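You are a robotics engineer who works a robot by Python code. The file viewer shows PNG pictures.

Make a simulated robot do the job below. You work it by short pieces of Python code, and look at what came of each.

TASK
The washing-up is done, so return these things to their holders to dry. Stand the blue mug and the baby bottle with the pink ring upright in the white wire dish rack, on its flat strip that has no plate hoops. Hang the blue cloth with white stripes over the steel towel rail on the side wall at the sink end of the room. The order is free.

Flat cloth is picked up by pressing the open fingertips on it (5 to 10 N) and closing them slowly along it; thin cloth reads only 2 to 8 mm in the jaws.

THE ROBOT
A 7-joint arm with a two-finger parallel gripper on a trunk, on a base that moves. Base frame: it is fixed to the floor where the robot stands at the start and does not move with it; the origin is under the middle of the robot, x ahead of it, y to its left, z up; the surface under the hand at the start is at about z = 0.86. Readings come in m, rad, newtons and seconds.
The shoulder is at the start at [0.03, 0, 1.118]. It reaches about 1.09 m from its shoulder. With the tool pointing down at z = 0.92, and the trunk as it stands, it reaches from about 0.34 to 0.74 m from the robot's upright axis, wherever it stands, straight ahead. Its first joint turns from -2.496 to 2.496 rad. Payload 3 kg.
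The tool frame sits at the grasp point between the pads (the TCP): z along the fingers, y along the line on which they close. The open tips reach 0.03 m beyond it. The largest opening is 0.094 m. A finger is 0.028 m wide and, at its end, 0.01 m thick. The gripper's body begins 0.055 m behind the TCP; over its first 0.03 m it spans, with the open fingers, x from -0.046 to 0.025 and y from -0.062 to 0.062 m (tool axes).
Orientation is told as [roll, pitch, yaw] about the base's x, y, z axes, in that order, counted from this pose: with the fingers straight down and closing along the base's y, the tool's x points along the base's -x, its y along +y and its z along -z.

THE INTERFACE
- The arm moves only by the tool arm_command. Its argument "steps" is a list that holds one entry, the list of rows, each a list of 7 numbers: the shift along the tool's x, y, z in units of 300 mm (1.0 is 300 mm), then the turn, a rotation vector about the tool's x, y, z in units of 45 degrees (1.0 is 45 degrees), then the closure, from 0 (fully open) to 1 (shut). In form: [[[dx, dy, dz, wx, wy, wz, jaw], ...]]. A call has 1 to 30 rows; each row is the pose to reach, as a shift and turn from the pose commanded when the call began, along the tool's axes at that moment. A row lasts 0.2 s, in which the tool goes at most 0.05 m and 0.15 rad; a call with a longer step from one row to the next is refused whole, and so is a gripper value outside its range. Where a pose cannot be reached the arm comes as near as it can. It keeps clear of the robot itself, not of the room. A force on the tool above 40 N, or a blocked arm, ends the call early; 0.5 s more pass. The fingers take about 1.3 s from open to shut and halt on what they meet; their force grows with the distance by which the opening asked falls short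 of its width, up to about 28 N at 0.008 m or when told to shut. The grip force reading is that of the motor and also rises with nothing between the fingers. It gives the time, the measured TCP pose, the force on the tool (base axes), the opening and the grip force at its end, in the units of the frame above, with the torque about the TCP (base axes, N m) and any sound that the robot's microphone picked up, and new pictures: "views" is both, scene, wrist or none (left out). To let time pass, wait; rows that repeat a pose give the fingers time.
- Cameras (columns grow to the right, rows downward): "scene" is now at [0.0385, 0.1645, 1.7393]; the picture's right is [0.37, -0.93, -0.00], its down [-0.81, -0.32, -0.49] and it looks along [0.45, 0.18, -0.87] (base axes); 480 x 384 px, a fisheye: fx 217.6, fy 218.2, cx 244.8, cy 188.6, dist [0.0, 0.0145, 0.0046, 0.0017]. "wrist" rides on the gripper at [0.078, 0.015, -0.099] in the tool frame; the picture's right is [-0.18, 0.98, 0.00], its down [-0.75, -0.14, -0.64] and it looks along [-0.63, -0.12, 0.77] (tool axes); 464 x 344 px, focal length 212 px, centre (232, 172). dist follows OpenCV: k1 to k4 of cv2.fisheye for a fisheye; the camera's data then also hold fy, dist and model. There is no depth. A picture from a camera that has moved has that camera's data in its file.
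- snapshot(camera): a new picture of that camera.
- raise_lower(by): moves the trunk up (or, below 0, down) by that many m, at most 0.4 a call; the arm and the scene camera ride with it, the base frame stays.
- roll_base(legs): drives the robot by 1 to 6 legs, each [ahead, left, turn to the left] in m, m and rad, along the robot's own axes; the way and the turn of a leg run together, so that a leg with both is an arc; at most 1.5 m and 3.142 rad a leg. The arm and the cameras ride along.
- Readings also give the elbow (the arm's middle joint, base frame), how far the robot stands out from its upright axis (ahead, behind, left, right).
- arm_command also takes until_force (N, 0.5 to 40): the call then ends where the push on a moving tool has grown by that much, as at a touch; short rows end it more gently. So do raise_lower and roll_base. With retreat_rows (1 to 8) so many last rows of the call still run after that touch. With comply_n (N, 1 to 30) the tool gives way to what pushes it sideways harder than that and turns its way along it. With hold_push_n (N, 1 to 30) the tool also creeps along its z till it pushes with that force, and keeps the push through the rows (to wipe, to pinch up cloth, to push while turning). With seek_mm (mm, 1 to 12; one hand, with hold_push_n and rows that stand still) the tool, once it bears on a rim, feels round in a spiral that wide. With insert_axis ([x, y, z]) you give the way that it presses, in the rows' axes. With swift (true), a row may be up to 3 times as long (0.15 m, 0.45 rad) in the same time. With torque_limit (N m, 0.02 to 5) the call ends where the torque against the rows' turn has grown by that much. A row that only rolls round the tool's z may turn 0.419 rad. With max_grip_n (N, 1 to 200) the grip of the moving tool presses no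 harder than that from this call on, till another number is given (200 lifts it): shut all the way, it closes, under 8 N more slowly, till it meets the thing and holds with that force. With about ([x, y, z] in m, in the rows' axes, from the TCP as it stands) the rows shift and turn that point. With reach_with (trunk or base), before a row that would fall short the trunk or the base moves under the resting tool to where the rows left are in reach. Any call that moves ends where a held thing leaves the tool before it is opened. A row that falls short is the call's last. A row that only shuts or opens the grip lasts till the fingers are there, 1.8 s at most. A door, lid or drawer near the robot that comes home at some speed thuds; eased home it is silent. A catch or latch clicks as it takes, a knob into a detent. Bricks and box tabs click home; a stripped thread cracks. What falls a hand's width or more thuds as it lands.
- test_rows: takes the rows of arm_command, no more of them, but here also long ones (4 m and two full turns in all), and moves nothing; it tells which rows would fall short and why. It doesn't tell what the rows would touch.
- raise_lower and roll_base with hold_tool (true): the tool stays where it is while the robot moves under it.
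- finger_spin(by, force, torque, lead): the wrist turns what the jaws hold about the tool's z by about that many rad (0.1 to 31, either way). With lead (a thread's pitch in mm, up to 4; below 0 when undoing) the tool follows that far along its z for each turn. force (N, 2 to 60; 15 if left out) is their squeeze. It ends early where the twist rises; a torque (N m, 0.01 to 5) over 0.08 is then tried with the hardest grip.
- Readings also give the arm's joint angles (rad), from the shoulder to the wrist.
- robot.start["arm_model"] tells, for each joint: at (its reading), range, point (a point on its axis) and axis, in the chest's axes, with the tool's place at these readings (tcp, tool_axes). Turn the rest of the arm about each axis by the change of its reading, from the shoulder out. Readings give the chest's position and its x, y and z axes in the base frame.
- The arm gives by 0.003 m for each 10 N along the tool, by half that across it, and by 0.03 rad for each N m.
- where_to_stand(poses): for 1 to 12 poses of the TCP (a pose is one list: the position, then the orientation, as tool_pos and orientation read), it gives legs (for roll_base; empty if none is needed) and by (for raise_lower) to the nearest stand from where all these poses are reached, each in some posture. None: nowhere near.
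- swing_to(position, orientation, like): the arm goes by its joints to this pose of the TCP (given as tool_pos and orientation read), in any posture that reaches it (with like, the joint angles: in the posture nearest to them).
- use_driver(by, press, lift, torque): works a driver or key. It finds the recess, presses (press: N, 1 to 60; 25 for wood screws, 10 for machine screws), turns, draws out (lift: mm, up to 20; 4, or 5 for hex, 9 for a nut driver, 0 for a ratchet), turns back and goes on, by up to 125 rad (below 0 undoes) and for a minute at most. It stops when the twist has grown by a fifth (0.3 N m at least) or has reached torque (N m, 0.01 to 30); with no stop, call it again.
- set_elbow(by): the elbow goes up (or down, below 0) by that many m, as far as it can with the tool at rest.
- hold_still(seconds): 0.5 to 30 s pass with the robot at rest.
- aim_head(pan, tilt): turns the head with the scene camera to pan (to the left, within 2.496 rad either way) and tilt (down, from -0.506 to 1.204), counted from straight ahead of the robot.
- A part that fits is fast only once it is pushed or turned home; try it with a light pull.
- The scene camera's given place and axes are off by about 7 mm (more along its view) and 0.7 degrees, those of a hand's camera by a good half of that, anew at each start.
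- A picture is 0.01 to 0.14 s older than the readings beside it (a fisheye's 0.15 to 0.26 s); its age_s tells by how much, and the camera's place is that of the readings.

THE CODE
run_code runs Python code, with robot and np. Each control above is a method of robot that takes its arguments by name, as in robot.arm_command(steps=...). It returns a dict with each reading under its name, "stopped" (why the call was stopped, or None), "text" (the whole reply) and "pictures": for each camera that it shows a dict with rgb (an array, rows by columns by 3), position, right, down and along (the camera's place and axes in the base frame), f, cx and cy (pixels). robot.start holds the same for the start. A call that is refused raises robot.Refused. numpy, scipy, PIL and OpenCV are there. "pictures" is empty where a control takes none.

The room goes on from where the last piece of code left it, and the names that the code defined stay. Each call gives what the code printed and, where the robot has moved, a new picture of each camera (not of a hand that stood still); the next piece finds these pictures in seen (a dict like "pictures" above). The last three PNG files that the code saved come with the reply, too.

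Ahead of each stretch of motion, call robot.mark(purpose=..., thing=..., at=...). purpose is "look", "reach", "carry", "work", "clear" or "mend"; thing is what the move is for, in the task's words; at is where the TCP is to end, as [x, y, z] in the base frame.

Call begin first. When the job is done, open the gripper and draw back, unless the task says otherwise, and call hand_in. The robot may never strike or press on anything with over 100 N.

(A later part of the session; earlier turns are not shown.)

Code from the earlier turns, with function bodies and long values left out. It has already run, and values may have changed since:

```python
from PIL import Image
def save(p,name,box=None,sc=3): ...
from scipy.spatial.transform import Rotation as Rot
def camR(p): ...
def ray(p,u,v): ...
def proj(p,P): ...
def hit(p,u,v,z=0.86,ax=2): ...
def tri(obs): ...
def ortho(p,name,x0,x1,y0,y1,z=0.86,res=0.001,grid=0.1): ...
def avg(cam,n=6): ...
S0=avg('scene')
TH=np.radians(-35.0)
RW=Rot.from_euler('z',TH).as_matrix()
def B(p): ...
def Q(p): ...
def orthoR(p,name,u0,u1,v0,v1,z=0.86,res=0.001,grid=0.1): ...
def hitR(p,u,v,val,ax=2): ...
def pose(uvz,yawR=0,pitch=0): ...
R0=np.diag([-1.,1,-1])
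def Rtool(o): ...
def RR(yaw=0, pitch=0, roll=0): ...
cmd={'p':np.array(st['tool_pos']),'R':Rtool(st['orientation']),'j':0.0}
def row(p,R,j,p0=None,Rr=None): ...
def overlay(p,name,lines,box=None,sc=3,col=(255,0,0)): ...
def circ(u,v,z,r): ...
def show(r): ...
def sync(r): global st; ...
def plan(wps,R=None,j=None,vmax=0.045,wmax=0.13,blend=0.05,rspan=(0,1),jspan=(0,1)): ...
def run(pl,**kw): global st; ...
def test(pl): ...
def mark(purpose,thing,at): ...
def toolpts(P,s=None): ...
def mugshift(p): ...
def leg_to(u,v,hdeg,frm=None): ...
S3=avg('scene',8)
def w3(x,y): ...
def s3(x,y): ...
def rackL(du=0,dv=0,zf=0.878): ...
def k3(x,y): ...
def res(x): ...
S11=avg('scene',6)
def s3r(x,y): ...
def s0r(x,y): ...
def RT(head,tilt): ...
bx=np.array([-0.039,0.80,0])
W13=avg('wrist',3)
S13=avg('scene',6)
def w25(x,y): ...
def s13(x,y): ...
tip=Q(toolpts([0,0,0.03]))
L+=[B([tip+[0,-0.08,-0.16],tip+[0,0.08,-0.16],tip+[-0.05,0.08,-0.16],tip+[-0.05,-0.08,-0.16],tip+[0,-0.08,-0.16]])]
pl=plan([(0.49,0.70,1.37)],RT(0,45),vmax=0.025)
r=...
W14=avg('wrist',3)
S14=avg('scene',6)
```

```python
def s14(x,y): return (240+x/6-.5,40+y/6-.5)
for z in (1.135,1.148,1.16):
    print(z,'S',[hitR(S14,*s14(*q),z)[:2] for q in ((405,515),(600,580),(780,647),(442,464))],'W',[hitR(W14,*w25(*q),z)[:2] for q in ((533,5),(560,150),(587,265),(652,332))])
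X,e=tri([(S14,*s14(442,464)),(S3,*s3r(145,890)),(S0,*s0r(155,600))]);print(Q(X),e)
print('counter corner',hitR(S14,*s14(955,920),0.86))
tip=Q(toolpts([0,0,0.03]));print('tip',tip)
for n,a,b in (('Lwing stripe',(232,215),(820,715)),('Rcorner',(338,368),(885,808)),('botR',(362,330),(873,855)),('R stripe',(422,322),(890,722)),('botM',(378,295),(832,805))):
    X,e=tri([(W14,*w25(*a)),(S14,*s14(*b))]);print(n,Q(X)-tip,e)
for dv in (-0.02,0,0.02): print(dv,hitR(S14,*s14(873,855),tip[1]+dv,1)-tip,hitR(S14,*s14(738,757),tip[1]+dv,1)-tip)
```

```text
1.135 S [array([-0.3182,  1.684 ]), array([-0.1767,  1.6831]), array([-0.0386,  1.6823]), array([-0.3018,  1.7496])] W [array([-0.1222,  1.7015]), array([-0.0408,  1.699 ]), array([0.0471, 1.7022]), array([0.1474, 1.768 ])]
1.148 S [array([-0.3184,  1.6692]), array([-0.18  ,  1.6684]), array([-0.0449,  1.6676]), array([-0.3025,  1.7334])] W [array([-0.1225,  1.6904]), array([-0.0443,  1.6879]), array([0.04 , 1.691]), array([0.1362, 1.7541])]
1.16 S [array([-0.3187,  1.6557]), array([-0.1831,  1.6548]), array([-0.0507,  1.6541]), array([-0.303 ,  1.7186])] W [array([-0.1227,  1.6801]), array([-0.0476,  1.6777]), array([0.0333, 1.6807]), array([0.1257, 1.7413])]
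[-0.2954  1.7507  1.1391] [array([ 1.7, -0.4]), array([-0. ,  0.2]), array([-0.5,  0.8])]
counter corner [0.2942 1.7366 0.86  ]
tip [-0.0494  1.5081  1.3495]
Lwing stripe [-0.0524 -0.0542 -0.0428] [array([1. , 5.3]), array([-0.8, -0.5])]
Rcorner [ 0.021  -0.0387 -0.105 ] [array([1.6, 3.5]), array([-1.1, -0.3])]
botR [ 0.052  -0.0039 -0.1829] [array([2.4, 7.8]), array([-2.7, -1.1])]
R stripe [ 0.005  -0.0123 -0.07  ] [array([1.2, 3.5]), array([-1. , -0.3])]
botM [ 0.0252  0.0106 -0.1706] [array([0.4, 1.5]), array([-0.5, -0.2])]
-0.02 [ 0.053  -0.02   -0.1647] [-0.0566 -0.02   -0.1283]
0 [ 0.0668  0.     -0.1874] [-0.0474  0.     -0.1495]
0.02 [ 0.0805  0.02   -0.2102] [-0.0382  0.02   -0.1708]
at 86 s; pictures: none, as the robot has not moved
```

```python
mark('carry','blue cloth with white stripes',(-0.065,1.682,1.385))
r=run(plan([(-0.06,1.60,1.392),(-0.065,1.682,1.385)],RT(90,45),j=1.0,vmax=0.02))
W15=robot.snapshot(camera='wrist')['pictures']['wrist'];S15=robot.snapshot(camera='scene')['pictures']['scene']
save(W15,'a.png',None,2.5);save(S15,'b.png',(290,70,440,190),8)
```

```text
t 89.0 stopped None | room tcp [-0.066   1.6819  1.3859] ori [0.782, -0.001, -0.612] F [0.5, 1.1, 0.5] T [-0.01, 0.02, -0.01] w 0.0066 gf 5.8
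   joints [0.108, 0.169, 0.049, 0.297, 0.096, 0.225, 1.307] elbow [-0.1     1.2944  1.603 ] base [-0.1621  0.9626] 88.9 chest z 1.2018
    joints allow a turn about the tool's z of : [1.92, -4.538]
at 90 s; pictures: scene, wrist, a.png, b.png
```

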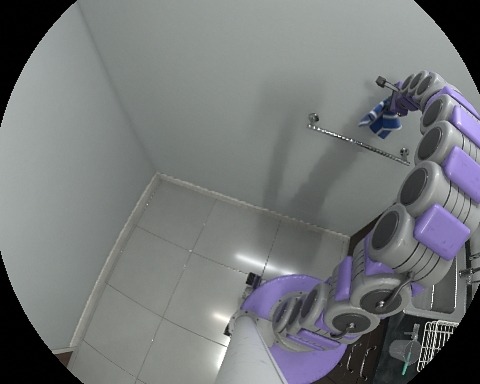

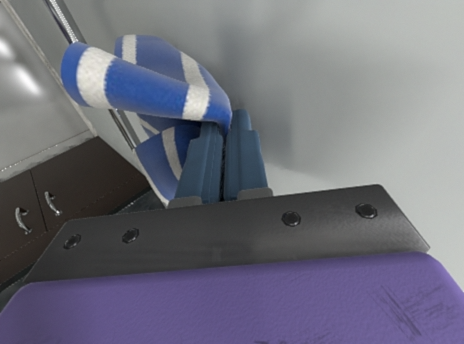

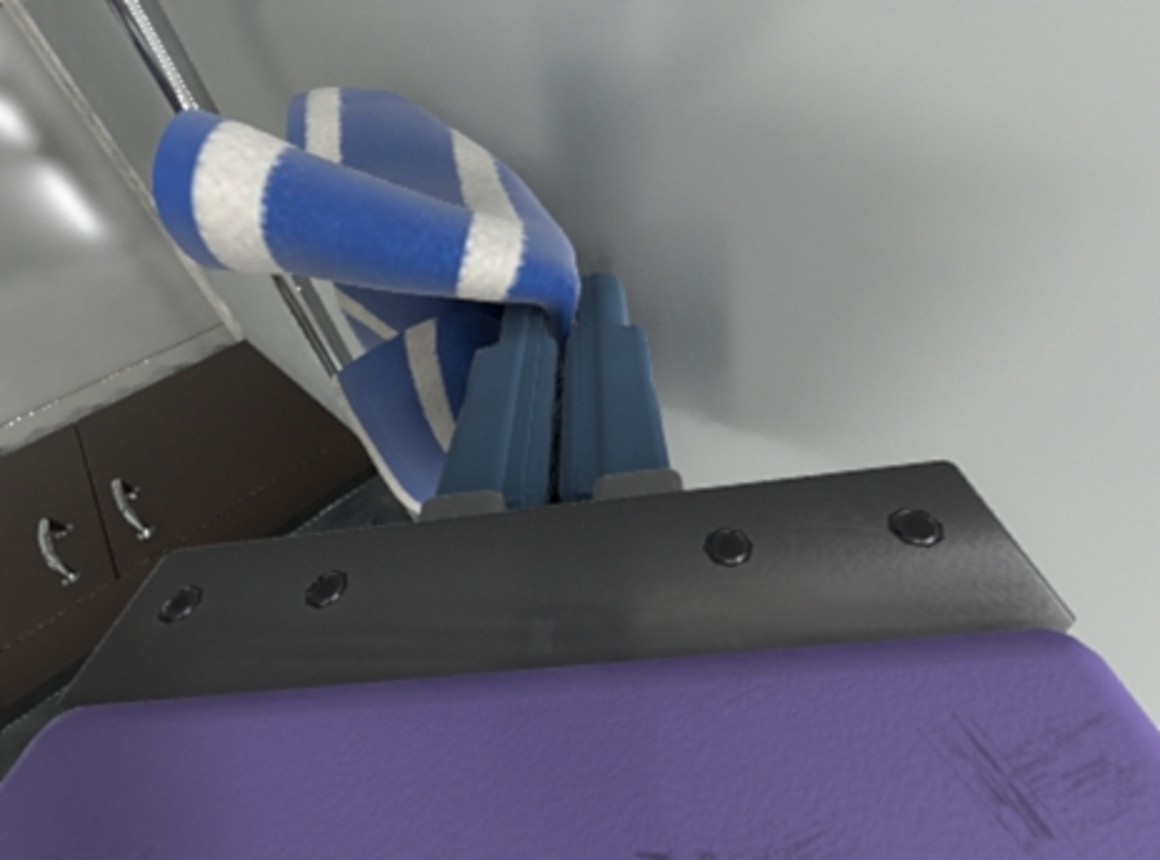

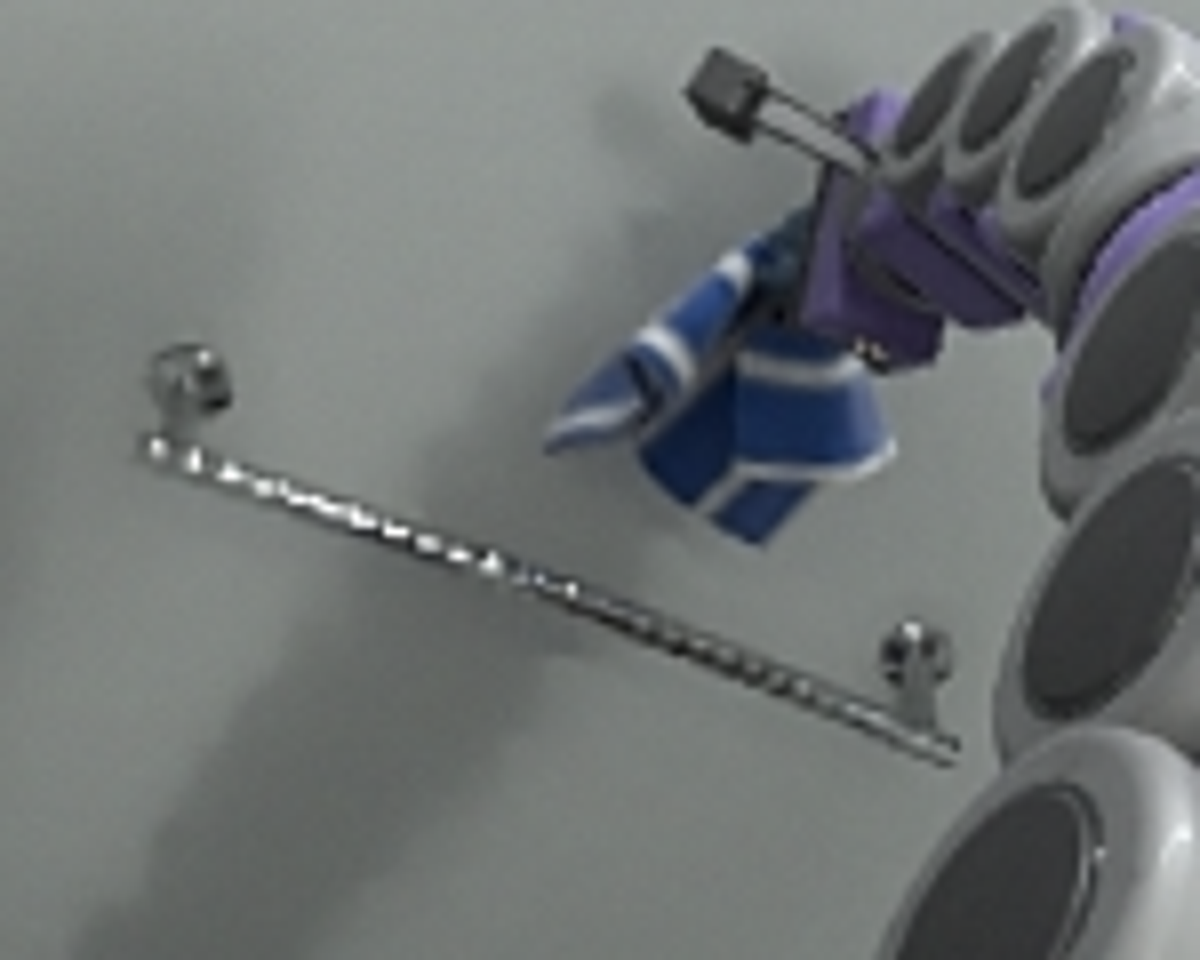

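```python
def railfit(obs):
    A=[];b=[]
    for p,u,v in obs:
        d=Q(ray(p,u,v))[1:];o=Q(p['position'])[1:];n=np.array([-d[1],d[0]])/np.linalg.norm(d);A.append(n);b.append(n@o)
    x=np.linalg.lstsq(np.array(A),np.array(b),rcond=None)[0];return x,np.array(A)@x-b
ob=[(W14,*w25(*q)) for q in ((533,5),(560,150),(587,265))]+[(W15,*w25(*q)) for q in ((125,3),(182,100),(287,280),(335,362))]
print(railfit(ob))
def s15(x,y): return (290+x/8-.5,70+y/8-.5)
tip=Q(toolpts([0,0,0.03]));print('tip',tip)
print('cam in scene',(proj(S15,W15['position'])+.5-[290,70])*8,'tip',(proj(S15,B(tip))+.5-[290,70])*8)
for n,a,b in (('botL',(290,140),(545,450)),('Rcorner',(340,373),(735,468)),('botM',(338,297),(708,508)),('botR',(358,345),(762,546))):
    X,e=tri([(W15,*w25(*a)),(S15,*s15(*b))]);print(n,Q(X),e,hitR(W15,*w25(*a),1.19))
```

```text
(array([1.6882, 1.1499]), array([-0.0005,  0.0014, -0.0009,  0.0006,  0.0003, -0.0003, -0.0007]))
tip [-0.0659  1.7031  1.3646]
cam in scene [741.7336  70.5276] tip [789.5475 240.5521]
botL [-0.1194  1.7087  1.1983] [array([-0.5, -2.5]), array([0.5, 0.3])] [-0.1164  1.7107  1.19  ]
Rcorner [-0.0475  1.6653  1.2631] [array([-0.5, -0.8]), array([0.2, 0. ])] [-0.0118  1.6801  1.19  ]
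botM [-0.0474  1.6901  1.2149] [array([2.8, 7.3]), array([-2.1, -0.6])] [-0.0478  1.6977  1.19  ]
botR [-0.0137  1.6914  1.2028] [array([3.9, 8.5]), array([-2.8, -0.5])] [-0.0207  1.6954  1.19  ]
at 90 s; pictures: none, as the robot has not moved
```

```python
mark('carry','blue cloth with white stripes',(-0.065,1.706,1.30))
r=run(plan([(-0.065,1.706,1.38),(-0.065,1.706,1.30)],vmax=0.006,blend=0.012),until_force=5)
W16=robot.snapshot(camera='wrist')['pictures']['wrist'];S16=robot.snapshot(camera='scene')['pictures']['scene']
save(W16,'a.png',None,2.5);save(S16,'b.png',(290,70,440,190),8)
```

```text
t 95.1 stopped None | room tcp [-0.067   1.7049  1.3007] ori [0.784, -0.001, -0.611] F [0.0, 0.9, 0.8] T [0.03, -0.03, -0.04] w 0.0066 gf 5.8
   joints [0.084, 0.204, 0.068, 0.326, 0.11, 0.152, 1.264] elbow [-0.0948  1.332   1.558 ] base [-0.162   0.9626] 88.9 chest z 1.2018
    joints allow a turn about the tool's z of : [1.92, -4.538]
at 96 s; pictures: scene, wrist, a.png, b.png
```

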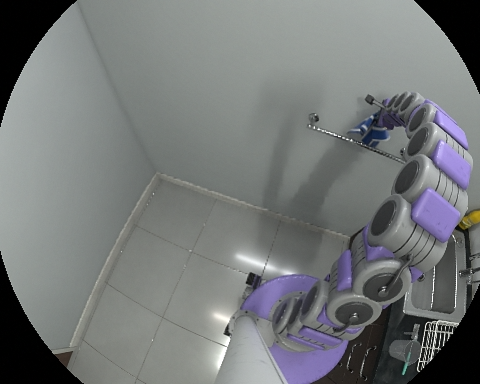

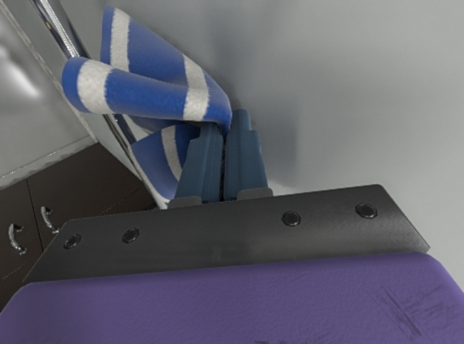

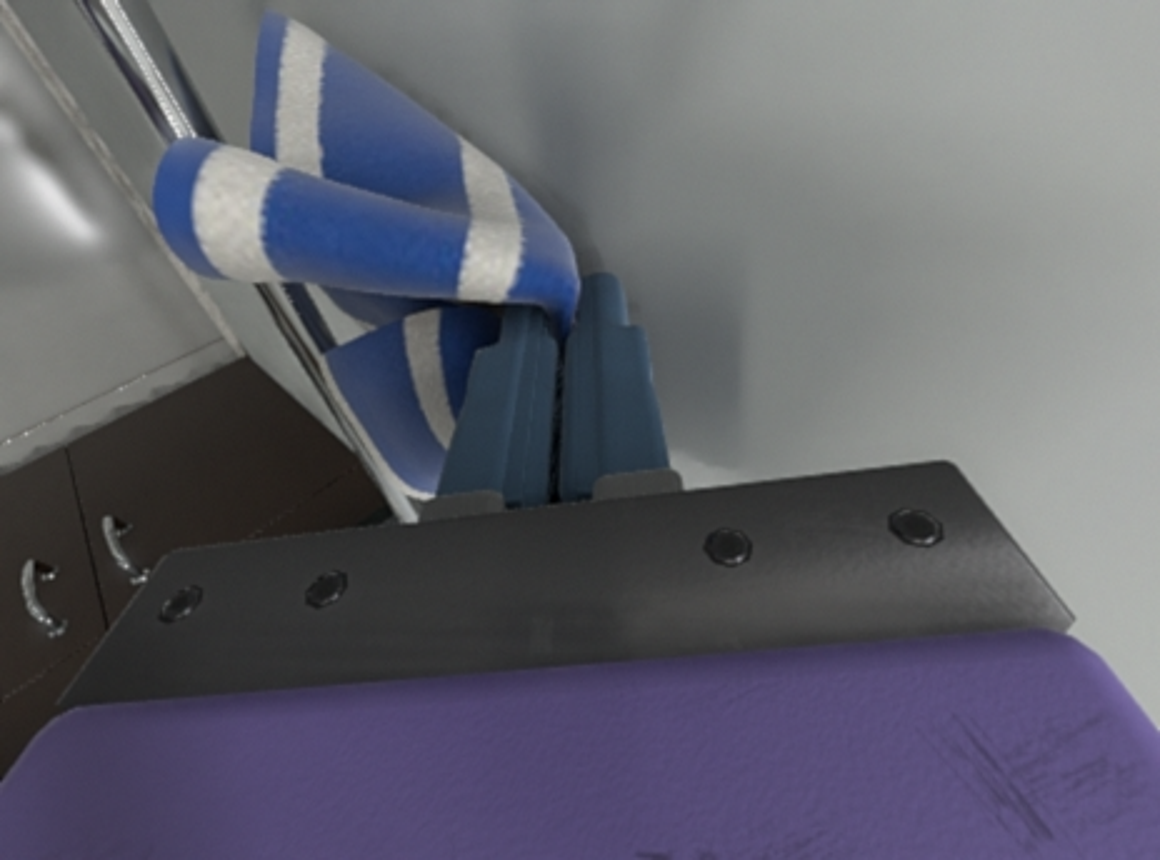

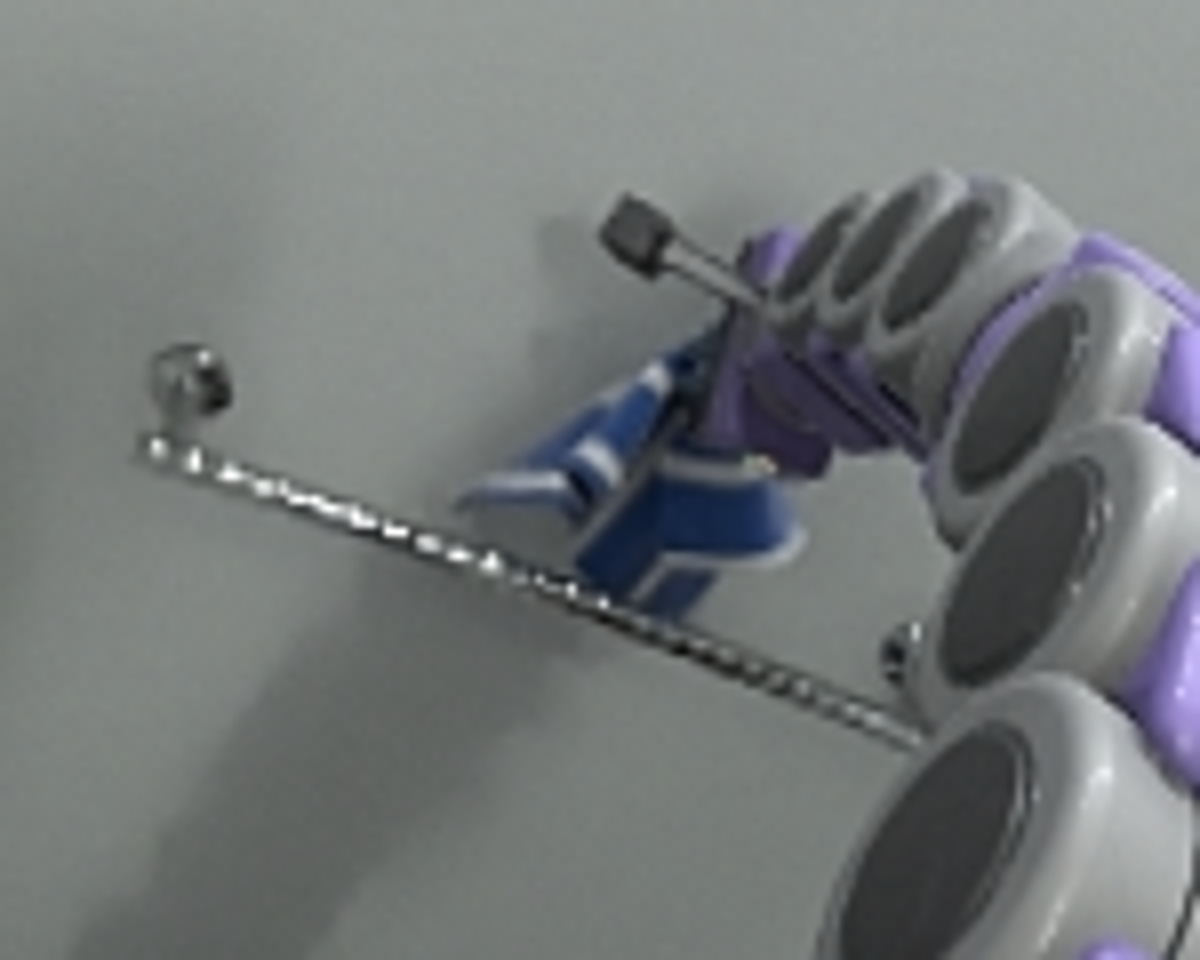

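```python
mark('carry','blue cloth with white stripes',(-0.065,1.678,1.235))
r=run(plan([(-0.065,1.686,1.278),(-0.065,1.678,1.235)],vmax=0.008,blend=0.015))
def look():
    W=robot.snapshot(camera='wrist')['pictures']['wrist'];S=robot.snapshot(camera='scene')['pictures']['scene']
    overlay(W,'a.png',[B([[u,1.688,1.150] for u in np.linspace(-0.17,0.16,12)])],None,2.5);save(S,'b.png',(295,90,415,190),10);return W,S
W17,S17=look()
```

```text
t 98.9 stopped None | room tcp [-0.0647  1.6783  1.2351] ori [0.782, -0.002, -0.613] F [0.8, -0.2, -0.2] T [-0.03, -0.01, -0.02] w 0.0066 gf 6.1
   joints [0.072, 0.199, 0.112, 0.391, 0.094, 0.068, 1.192] elbow [-0.0808  1.3229  1.5347] base [-0.162   0.9626] 88.9 chest z 1.2018
    joints allow a turn about the tool's z of : [2.443, -4.887]
at 100 s; pictures: scene, wrist, a.png, b.png
```

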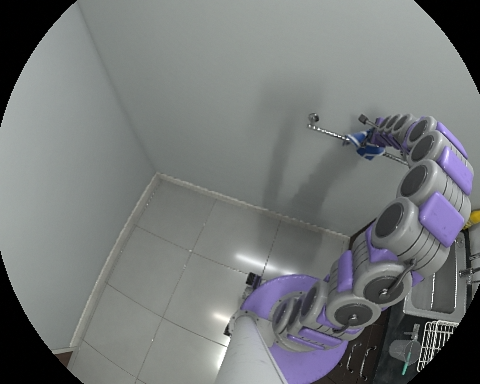

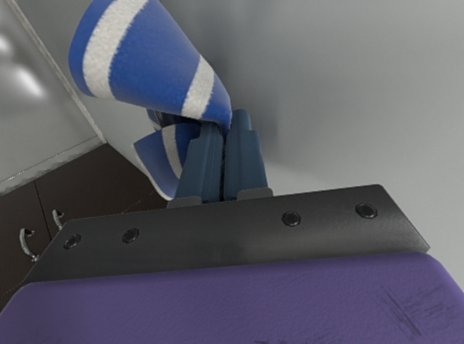

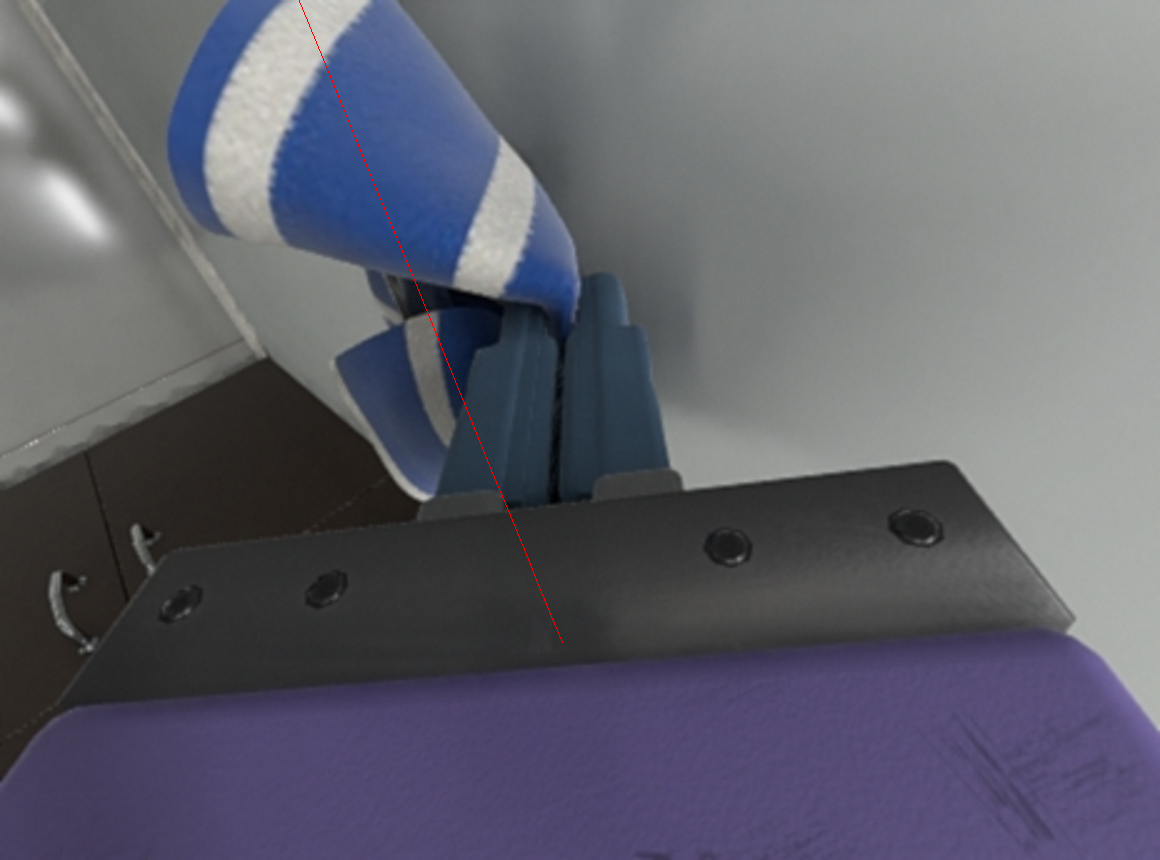

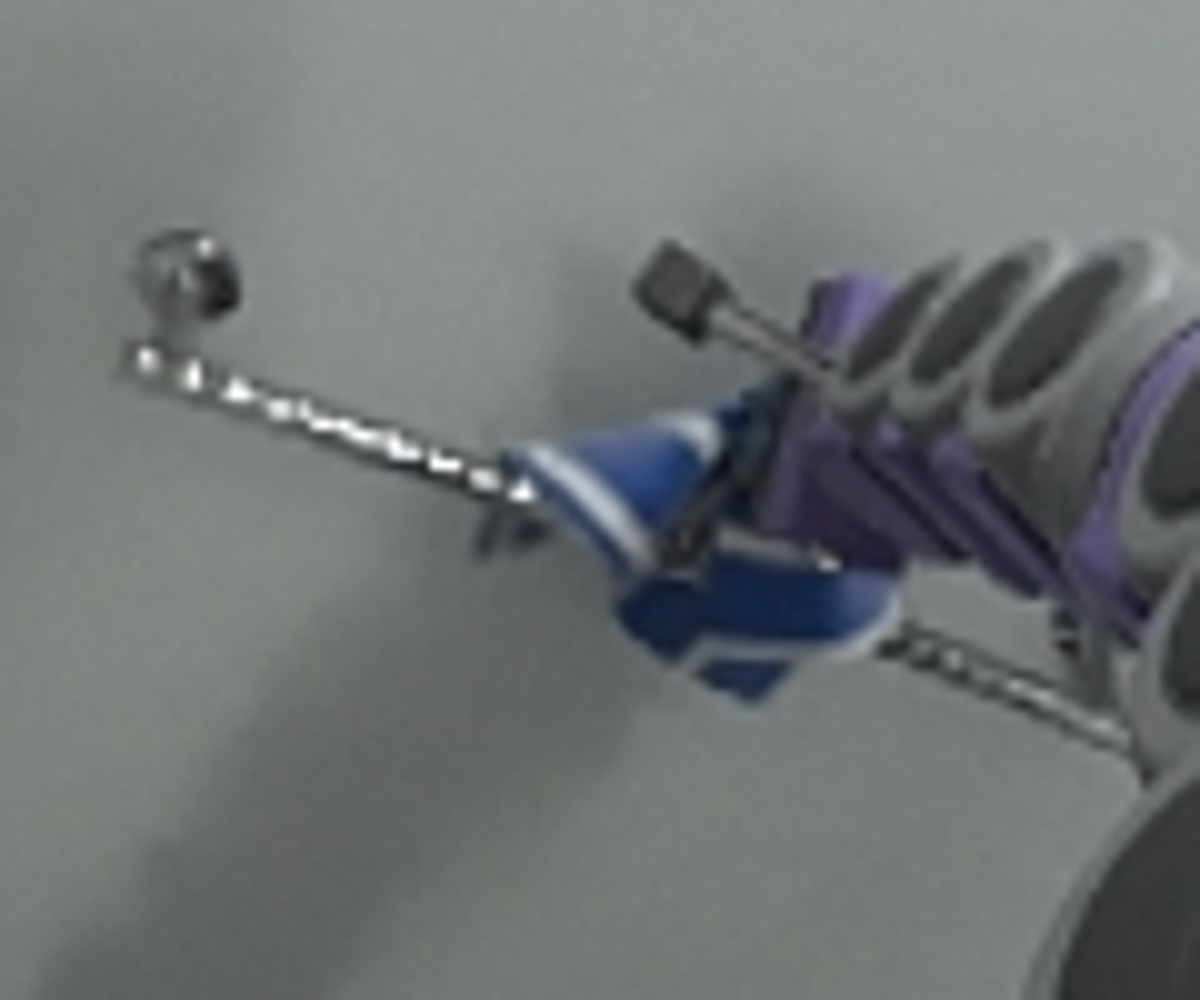

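```python
def T(v,z): return (-0.065,v-0.0212,z+0.0212)
mark('carry','blue cloth with white stripes',T(1.652,1.152))
r=run(plan([T(1.692,1.190),T(1.666,1.176),T(1.652,1.152)],vmax=0.007,blend=0.012))
W18,S18=look()
```

```text
t 103.0 stopped None | room tcp [-0.0654  1.6296  1.1737] ori [0.782, -0.002, -0.611] F [0.1, -0.8, -0.9] T [0.02, 0.03, 0.01] w 0.0066 gf 6.0
   joints [0.086, 0.188, 0.168, 0.469, 0.052, -0.024, 1.119] elbow [-0.0617  1.3131  1.5095] base [-0.162   0.9626] 88.9 chest z 1.2018
    joints allow a turn about the tool's z of : [3.665, -6.283]
at 104 s; pictures: scene, wrist, a.png, b.png
```

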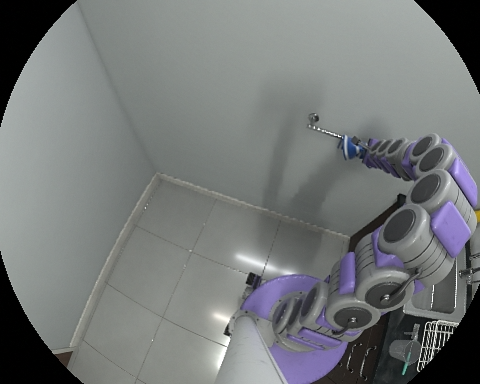

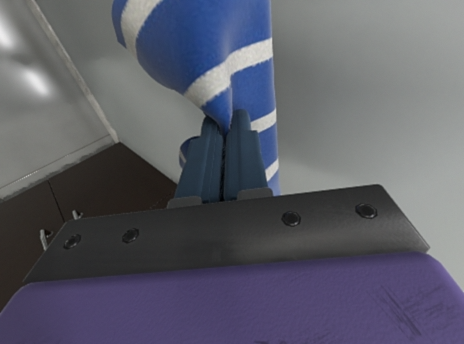

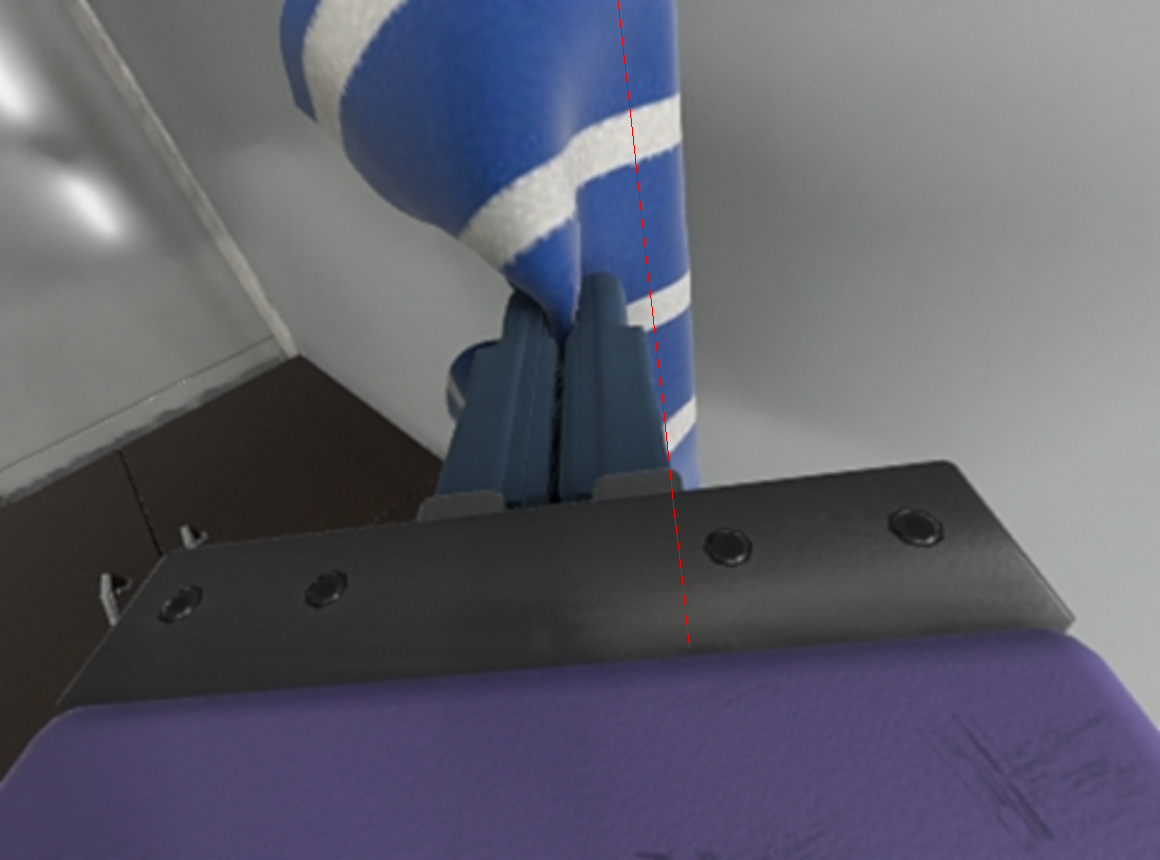

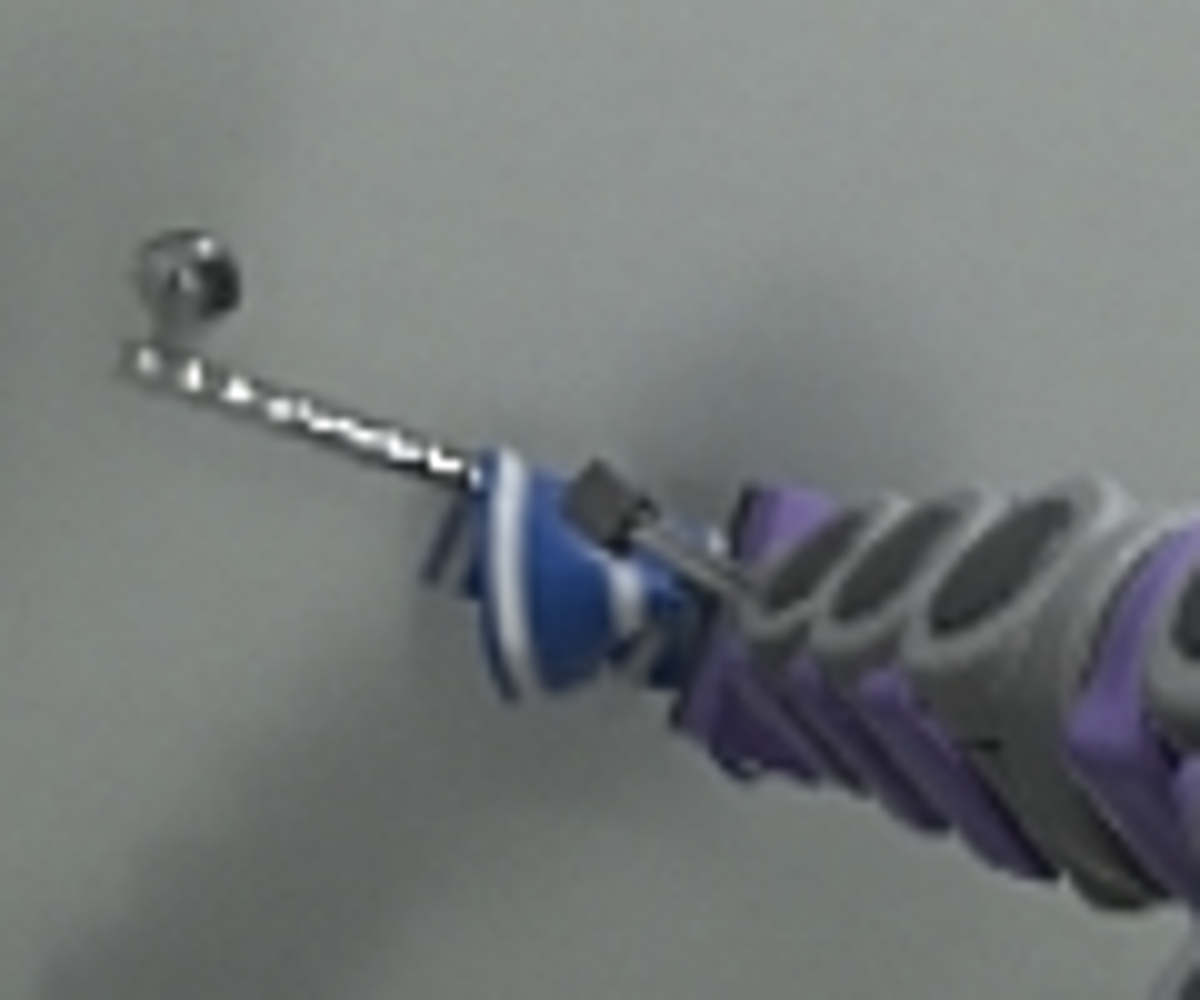

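```python
def s18(x,y): return (295+x/10-.5,90+y/10-.5)
Sc=dict(S18)
# shift the scene picture so that the rail falls where the hand camera has it
uu=np.linspace(-0.3,0.15,200);pr=proj(S18,B([[u,1.688,1.150] for u in uu]));o=np.array(s18(440,465));k=np.argmin(np.linalg.norm(pr-o,axis=1));off=o-pr[k];print('off',off, 'cam off',np.array(s18(605,510))-proj(S18,W18['position']))
Sc['cx']+=off[0];Sc['cy']+=off[1]
for v in (1.695,1.705,1.72): print('rear corner',hitR(Sc,*s18(425,582),v,1))
for v in (1.64,1.655,1.67): print('front corner',hitR(Sc,*s18(512,700),v,1))
X,e=tri([(Sc,*s18(512,700)),(W18,*w25(297,105))]);print(Q(X),e)
S17c=dict(S17);S17c['cx']+=off[0];S17c['cy']+=off[1]
for v in (1.70,1.715): print('rear edge before',[hitR(S17c,*s18(*q),v,1) for q in ((475,555),(615,610),(680,670),(757,702))])
```

```text
off [-0.9823  3.5216] cam off [-2.3578  2.9055]
rear corner [-0.1648  1.695   1.0778]
rear corner [-0.1624  1.705   1.0682]
rear corner [-0.1588  1.72    1.0539]
front corner [-0.1214  1.64    1.0828]
front corner [-0.1165  1.655   1.0674]
front corner [-0.1116  1.67    1.0519]
[-0.1306  1.6246  1.1005] [array([-0.8, -0.6]), array([0.6, 7.5])]
rear edge before [array([-0.1492,  1.7   ,  1.098 ]), array([-0.0818,  1.7   ,  1.0956]), array([-0.0408,  1.7   ,  1.0755]), array([-0.0009,  1.7   ,  1.074 ])]
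rear edge before [array([-0.1453,  1.715 ,  1.0842]), array([-0.0764,  1.715 ,  1.0818]), array([-0.0345,  1.715 ,  1.0612]), array([0.0062, 1.715 , 1.0597])]
at 104 s; pictures: none, as the robot has not moved
```

```python
mark('clear','blue cloth with white stripes',(-0.04,1.52,1.26))
r=run([(cmd['p'],cmd['R'],j) for j in (0.9,0.82,0.74,0.66,0.58)])
W19,S19=look()
```

```text
t 105.4 stopped None | room tcp [-0.0654  1.6295  1.1737] ori [0.786, 0.001, -0.61] F [0.0, 0.5, -1.3] T [-0.02, -0.01, 0.0] w 0.0393 gf 0.1
   joints [0.084, 0.188, 0.171, 0.469, 0.051, -0.024, 1.117] elbow [-0.0587  1.3115  1.5054] base [-0.162   0.9626] 88.9 chest z 1.2018
    mean force : [-0.2, 0.21, 0.08]
    joints allow a turn about the tool's z of : [3.665, -6.283]
at 106 s; pictures: scene, wrist, a.png, b.png
```

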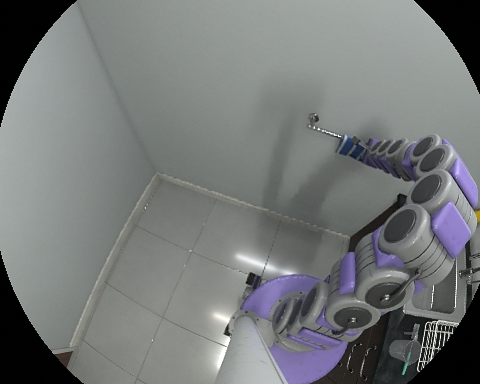

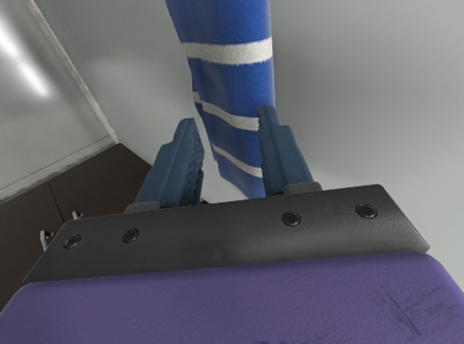

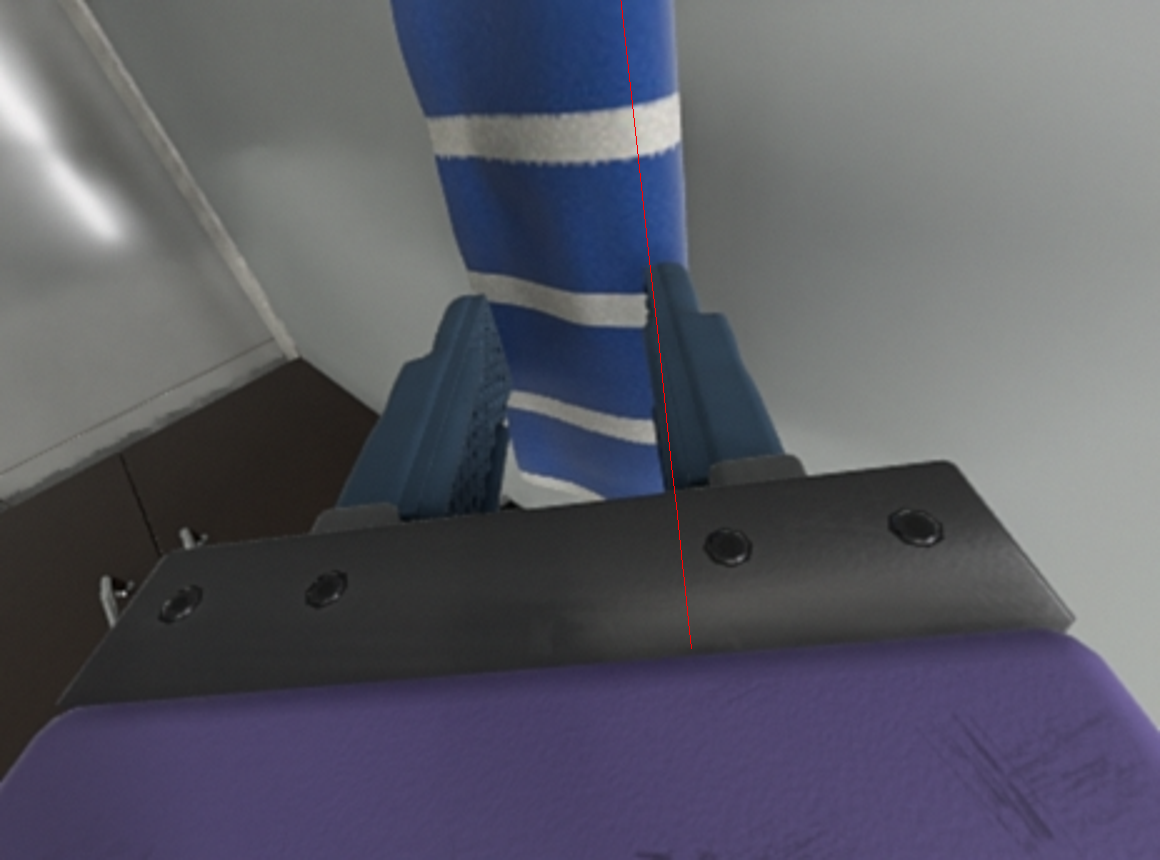

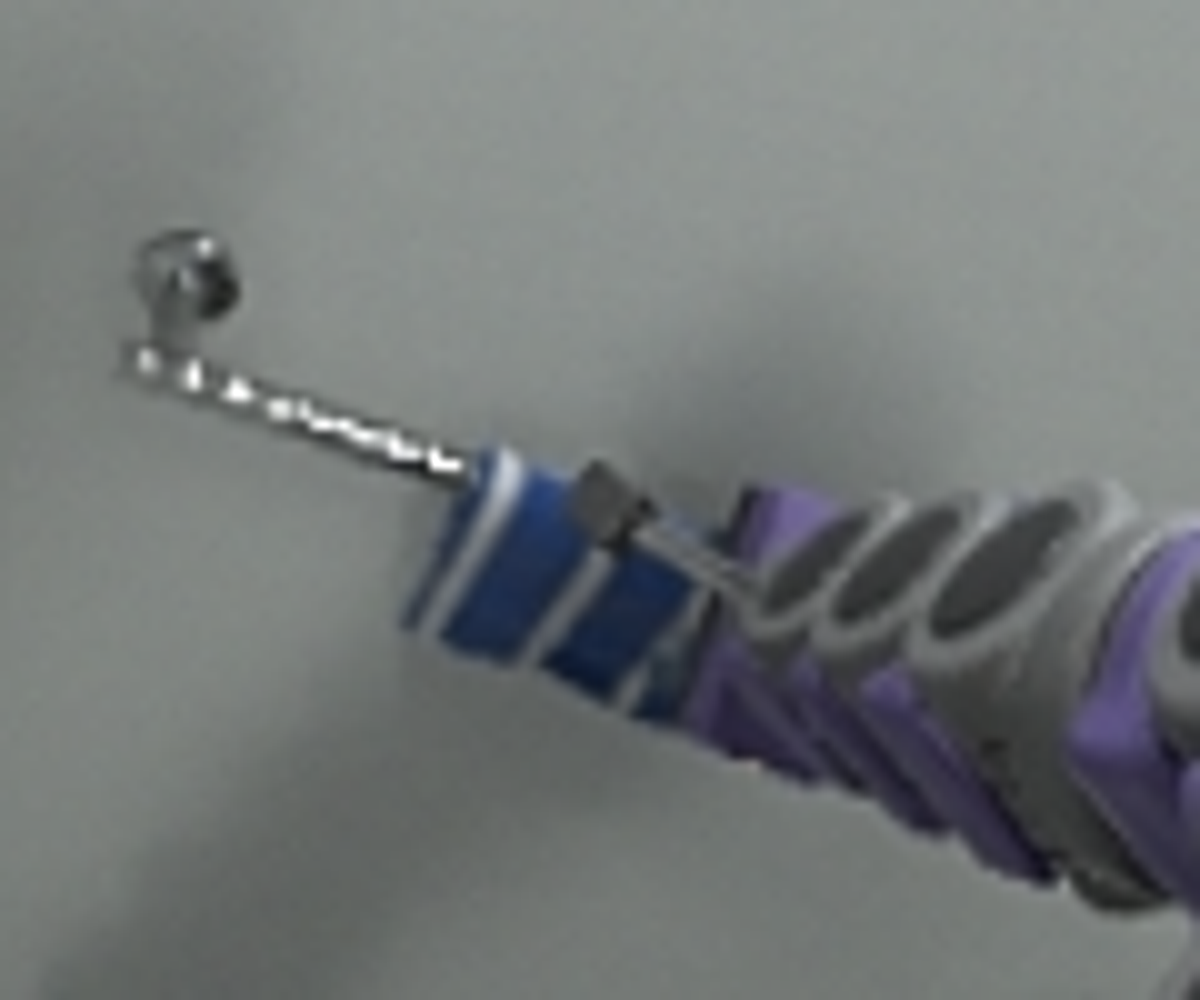

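```python
pl=plan([(-0.065,1.57,1.235),(-0.04,1.50,1.37)],j=0.0,vmax=0.035,jspan=(0.15,1))
test(pl)
mark('clear','blue cloth with white stripes',(-0.04,1.50,1.37))
r=run(pl)
Wa=avg('wrist',3);Sa=avg('scene',4)
r=robot.hold_still(seconds=3);show(r)
Wb2=avg('wrist',3);Sb=avg('scene',4)
Image.fromarray(np.hstack([Wa['rgb'][:200,120:340],Wb2['rgb'][:200,120:340]])).resize((1540,700),Image.BICUBIC).save('a.png')
Image.fromarray(np.hstack([Sa['rgb'][100:190,300:410],Sb['rgb'][100:190,300:410]])).resize((1540,630),Image.BICUBIC).save('b.png')
save(Sb,'c.png',(380,270,480,384),8)
print(proj(Sb,B([[0.605,0.925,0.95],[0.70,0.93,0.95]])))
```

```text
every row is in reach
t 109.6 stopped None | room tcp [-0.0408  1.4983  1.3693] ori [0.782, 0.001, -0.611] F [-0.7, -0.3, 0.2] T [-0.01, -0.02, 0.02] w 0.0939 gf 0.0
   joints [0.253, 0.005, 0.131, 0.496, 0.009, 0.133, 1.183] elbow [-0.0694  1.1312  1.6388] base [-0.1621  0.9625] 88.9 chest z 1.2025
    joints allow a turn about the tool's z of : [2.618, -5.061]
t 112.6 stopped None | room tcp [-0.0408  1.4986  1.3696] ori [0.782, 0.001, -0.611] F [0.1, 0.3, 0.9] T [0.01, 0.03, -0.03] w 0.0939 gf 0.0
   joints [0.253, 0.003, 0.131, 0.496, 0.009, 0.133, 1.183] elbow [-0.0694  1.1312  1.6388] base [-0.162   0.9626] 88.9 chest z 1.2025
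    mean force : [0.0, 0.09, 0.18]
[[443.6339 361.496 ]
 [457.1647 361.1423]]
at 113 s; pictures: scene, wrist, a.png, b.png, c.png
```

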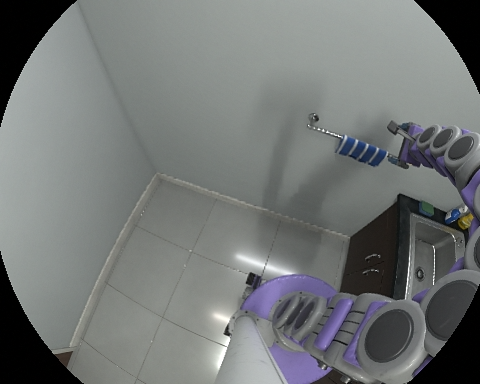

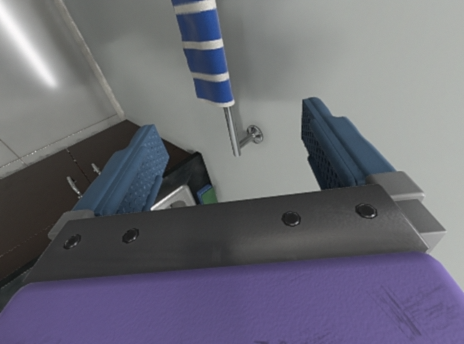

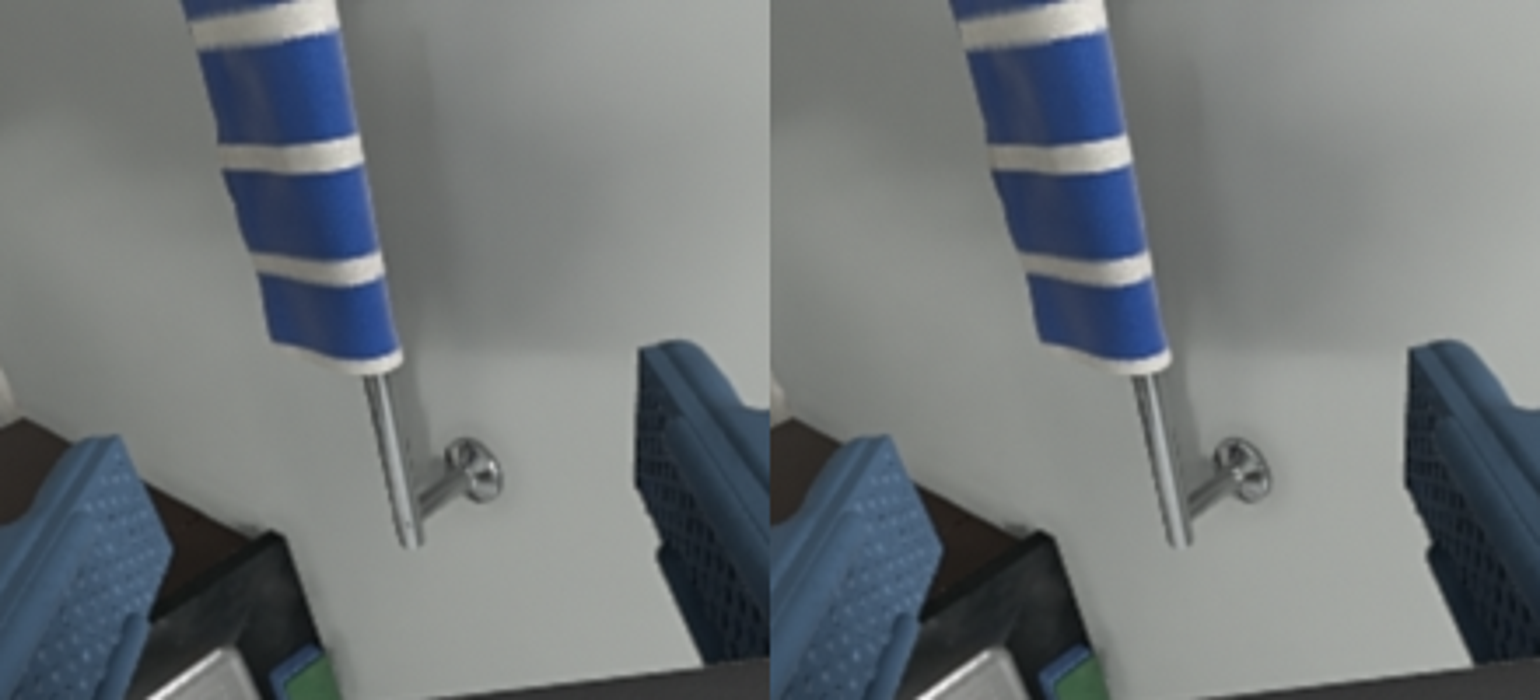

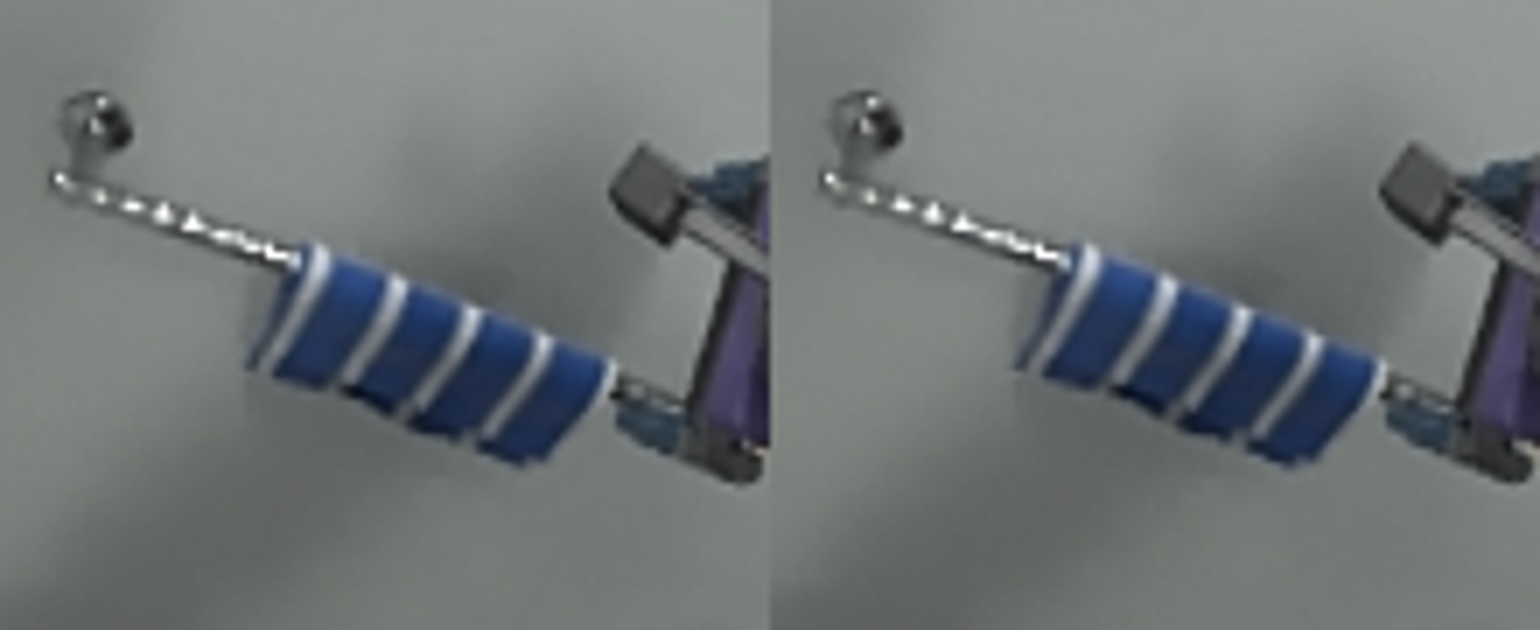

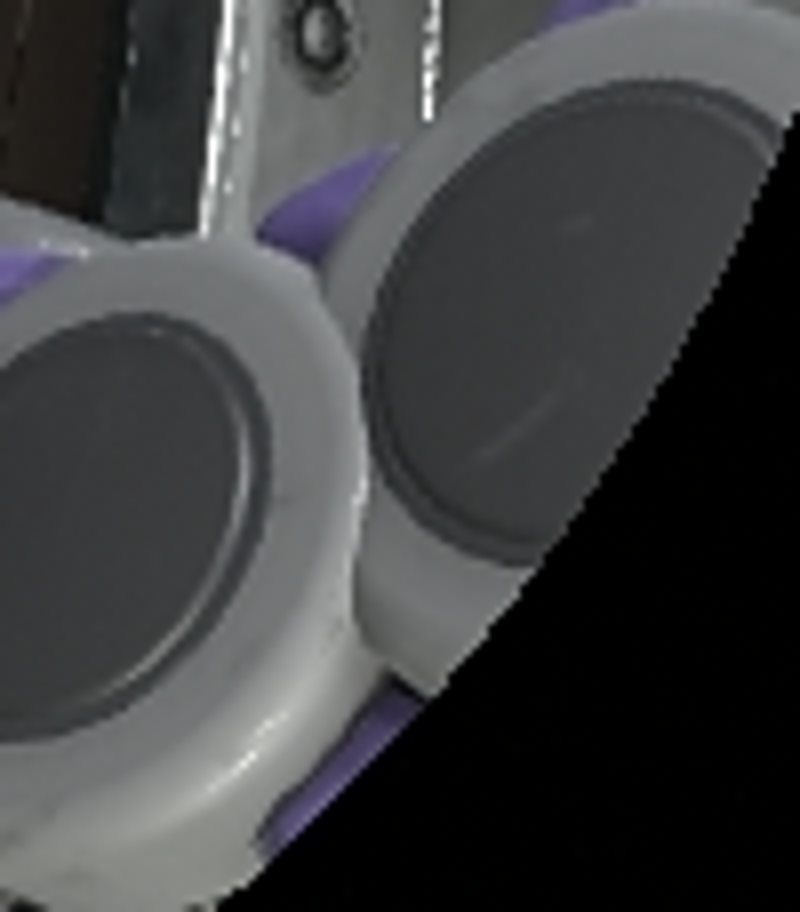

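```python
Image.fromarray(np.hstack([S11['rgb'][115:205,260:335],S13['rgb'][115:205,260:335]])).resize((1350,810),Image.BICUBIC).save('a.png')
save(S15,'b.png',(385,310,470,384),11)
```

```text
at 113 s; pictures: a.png, b.png
```

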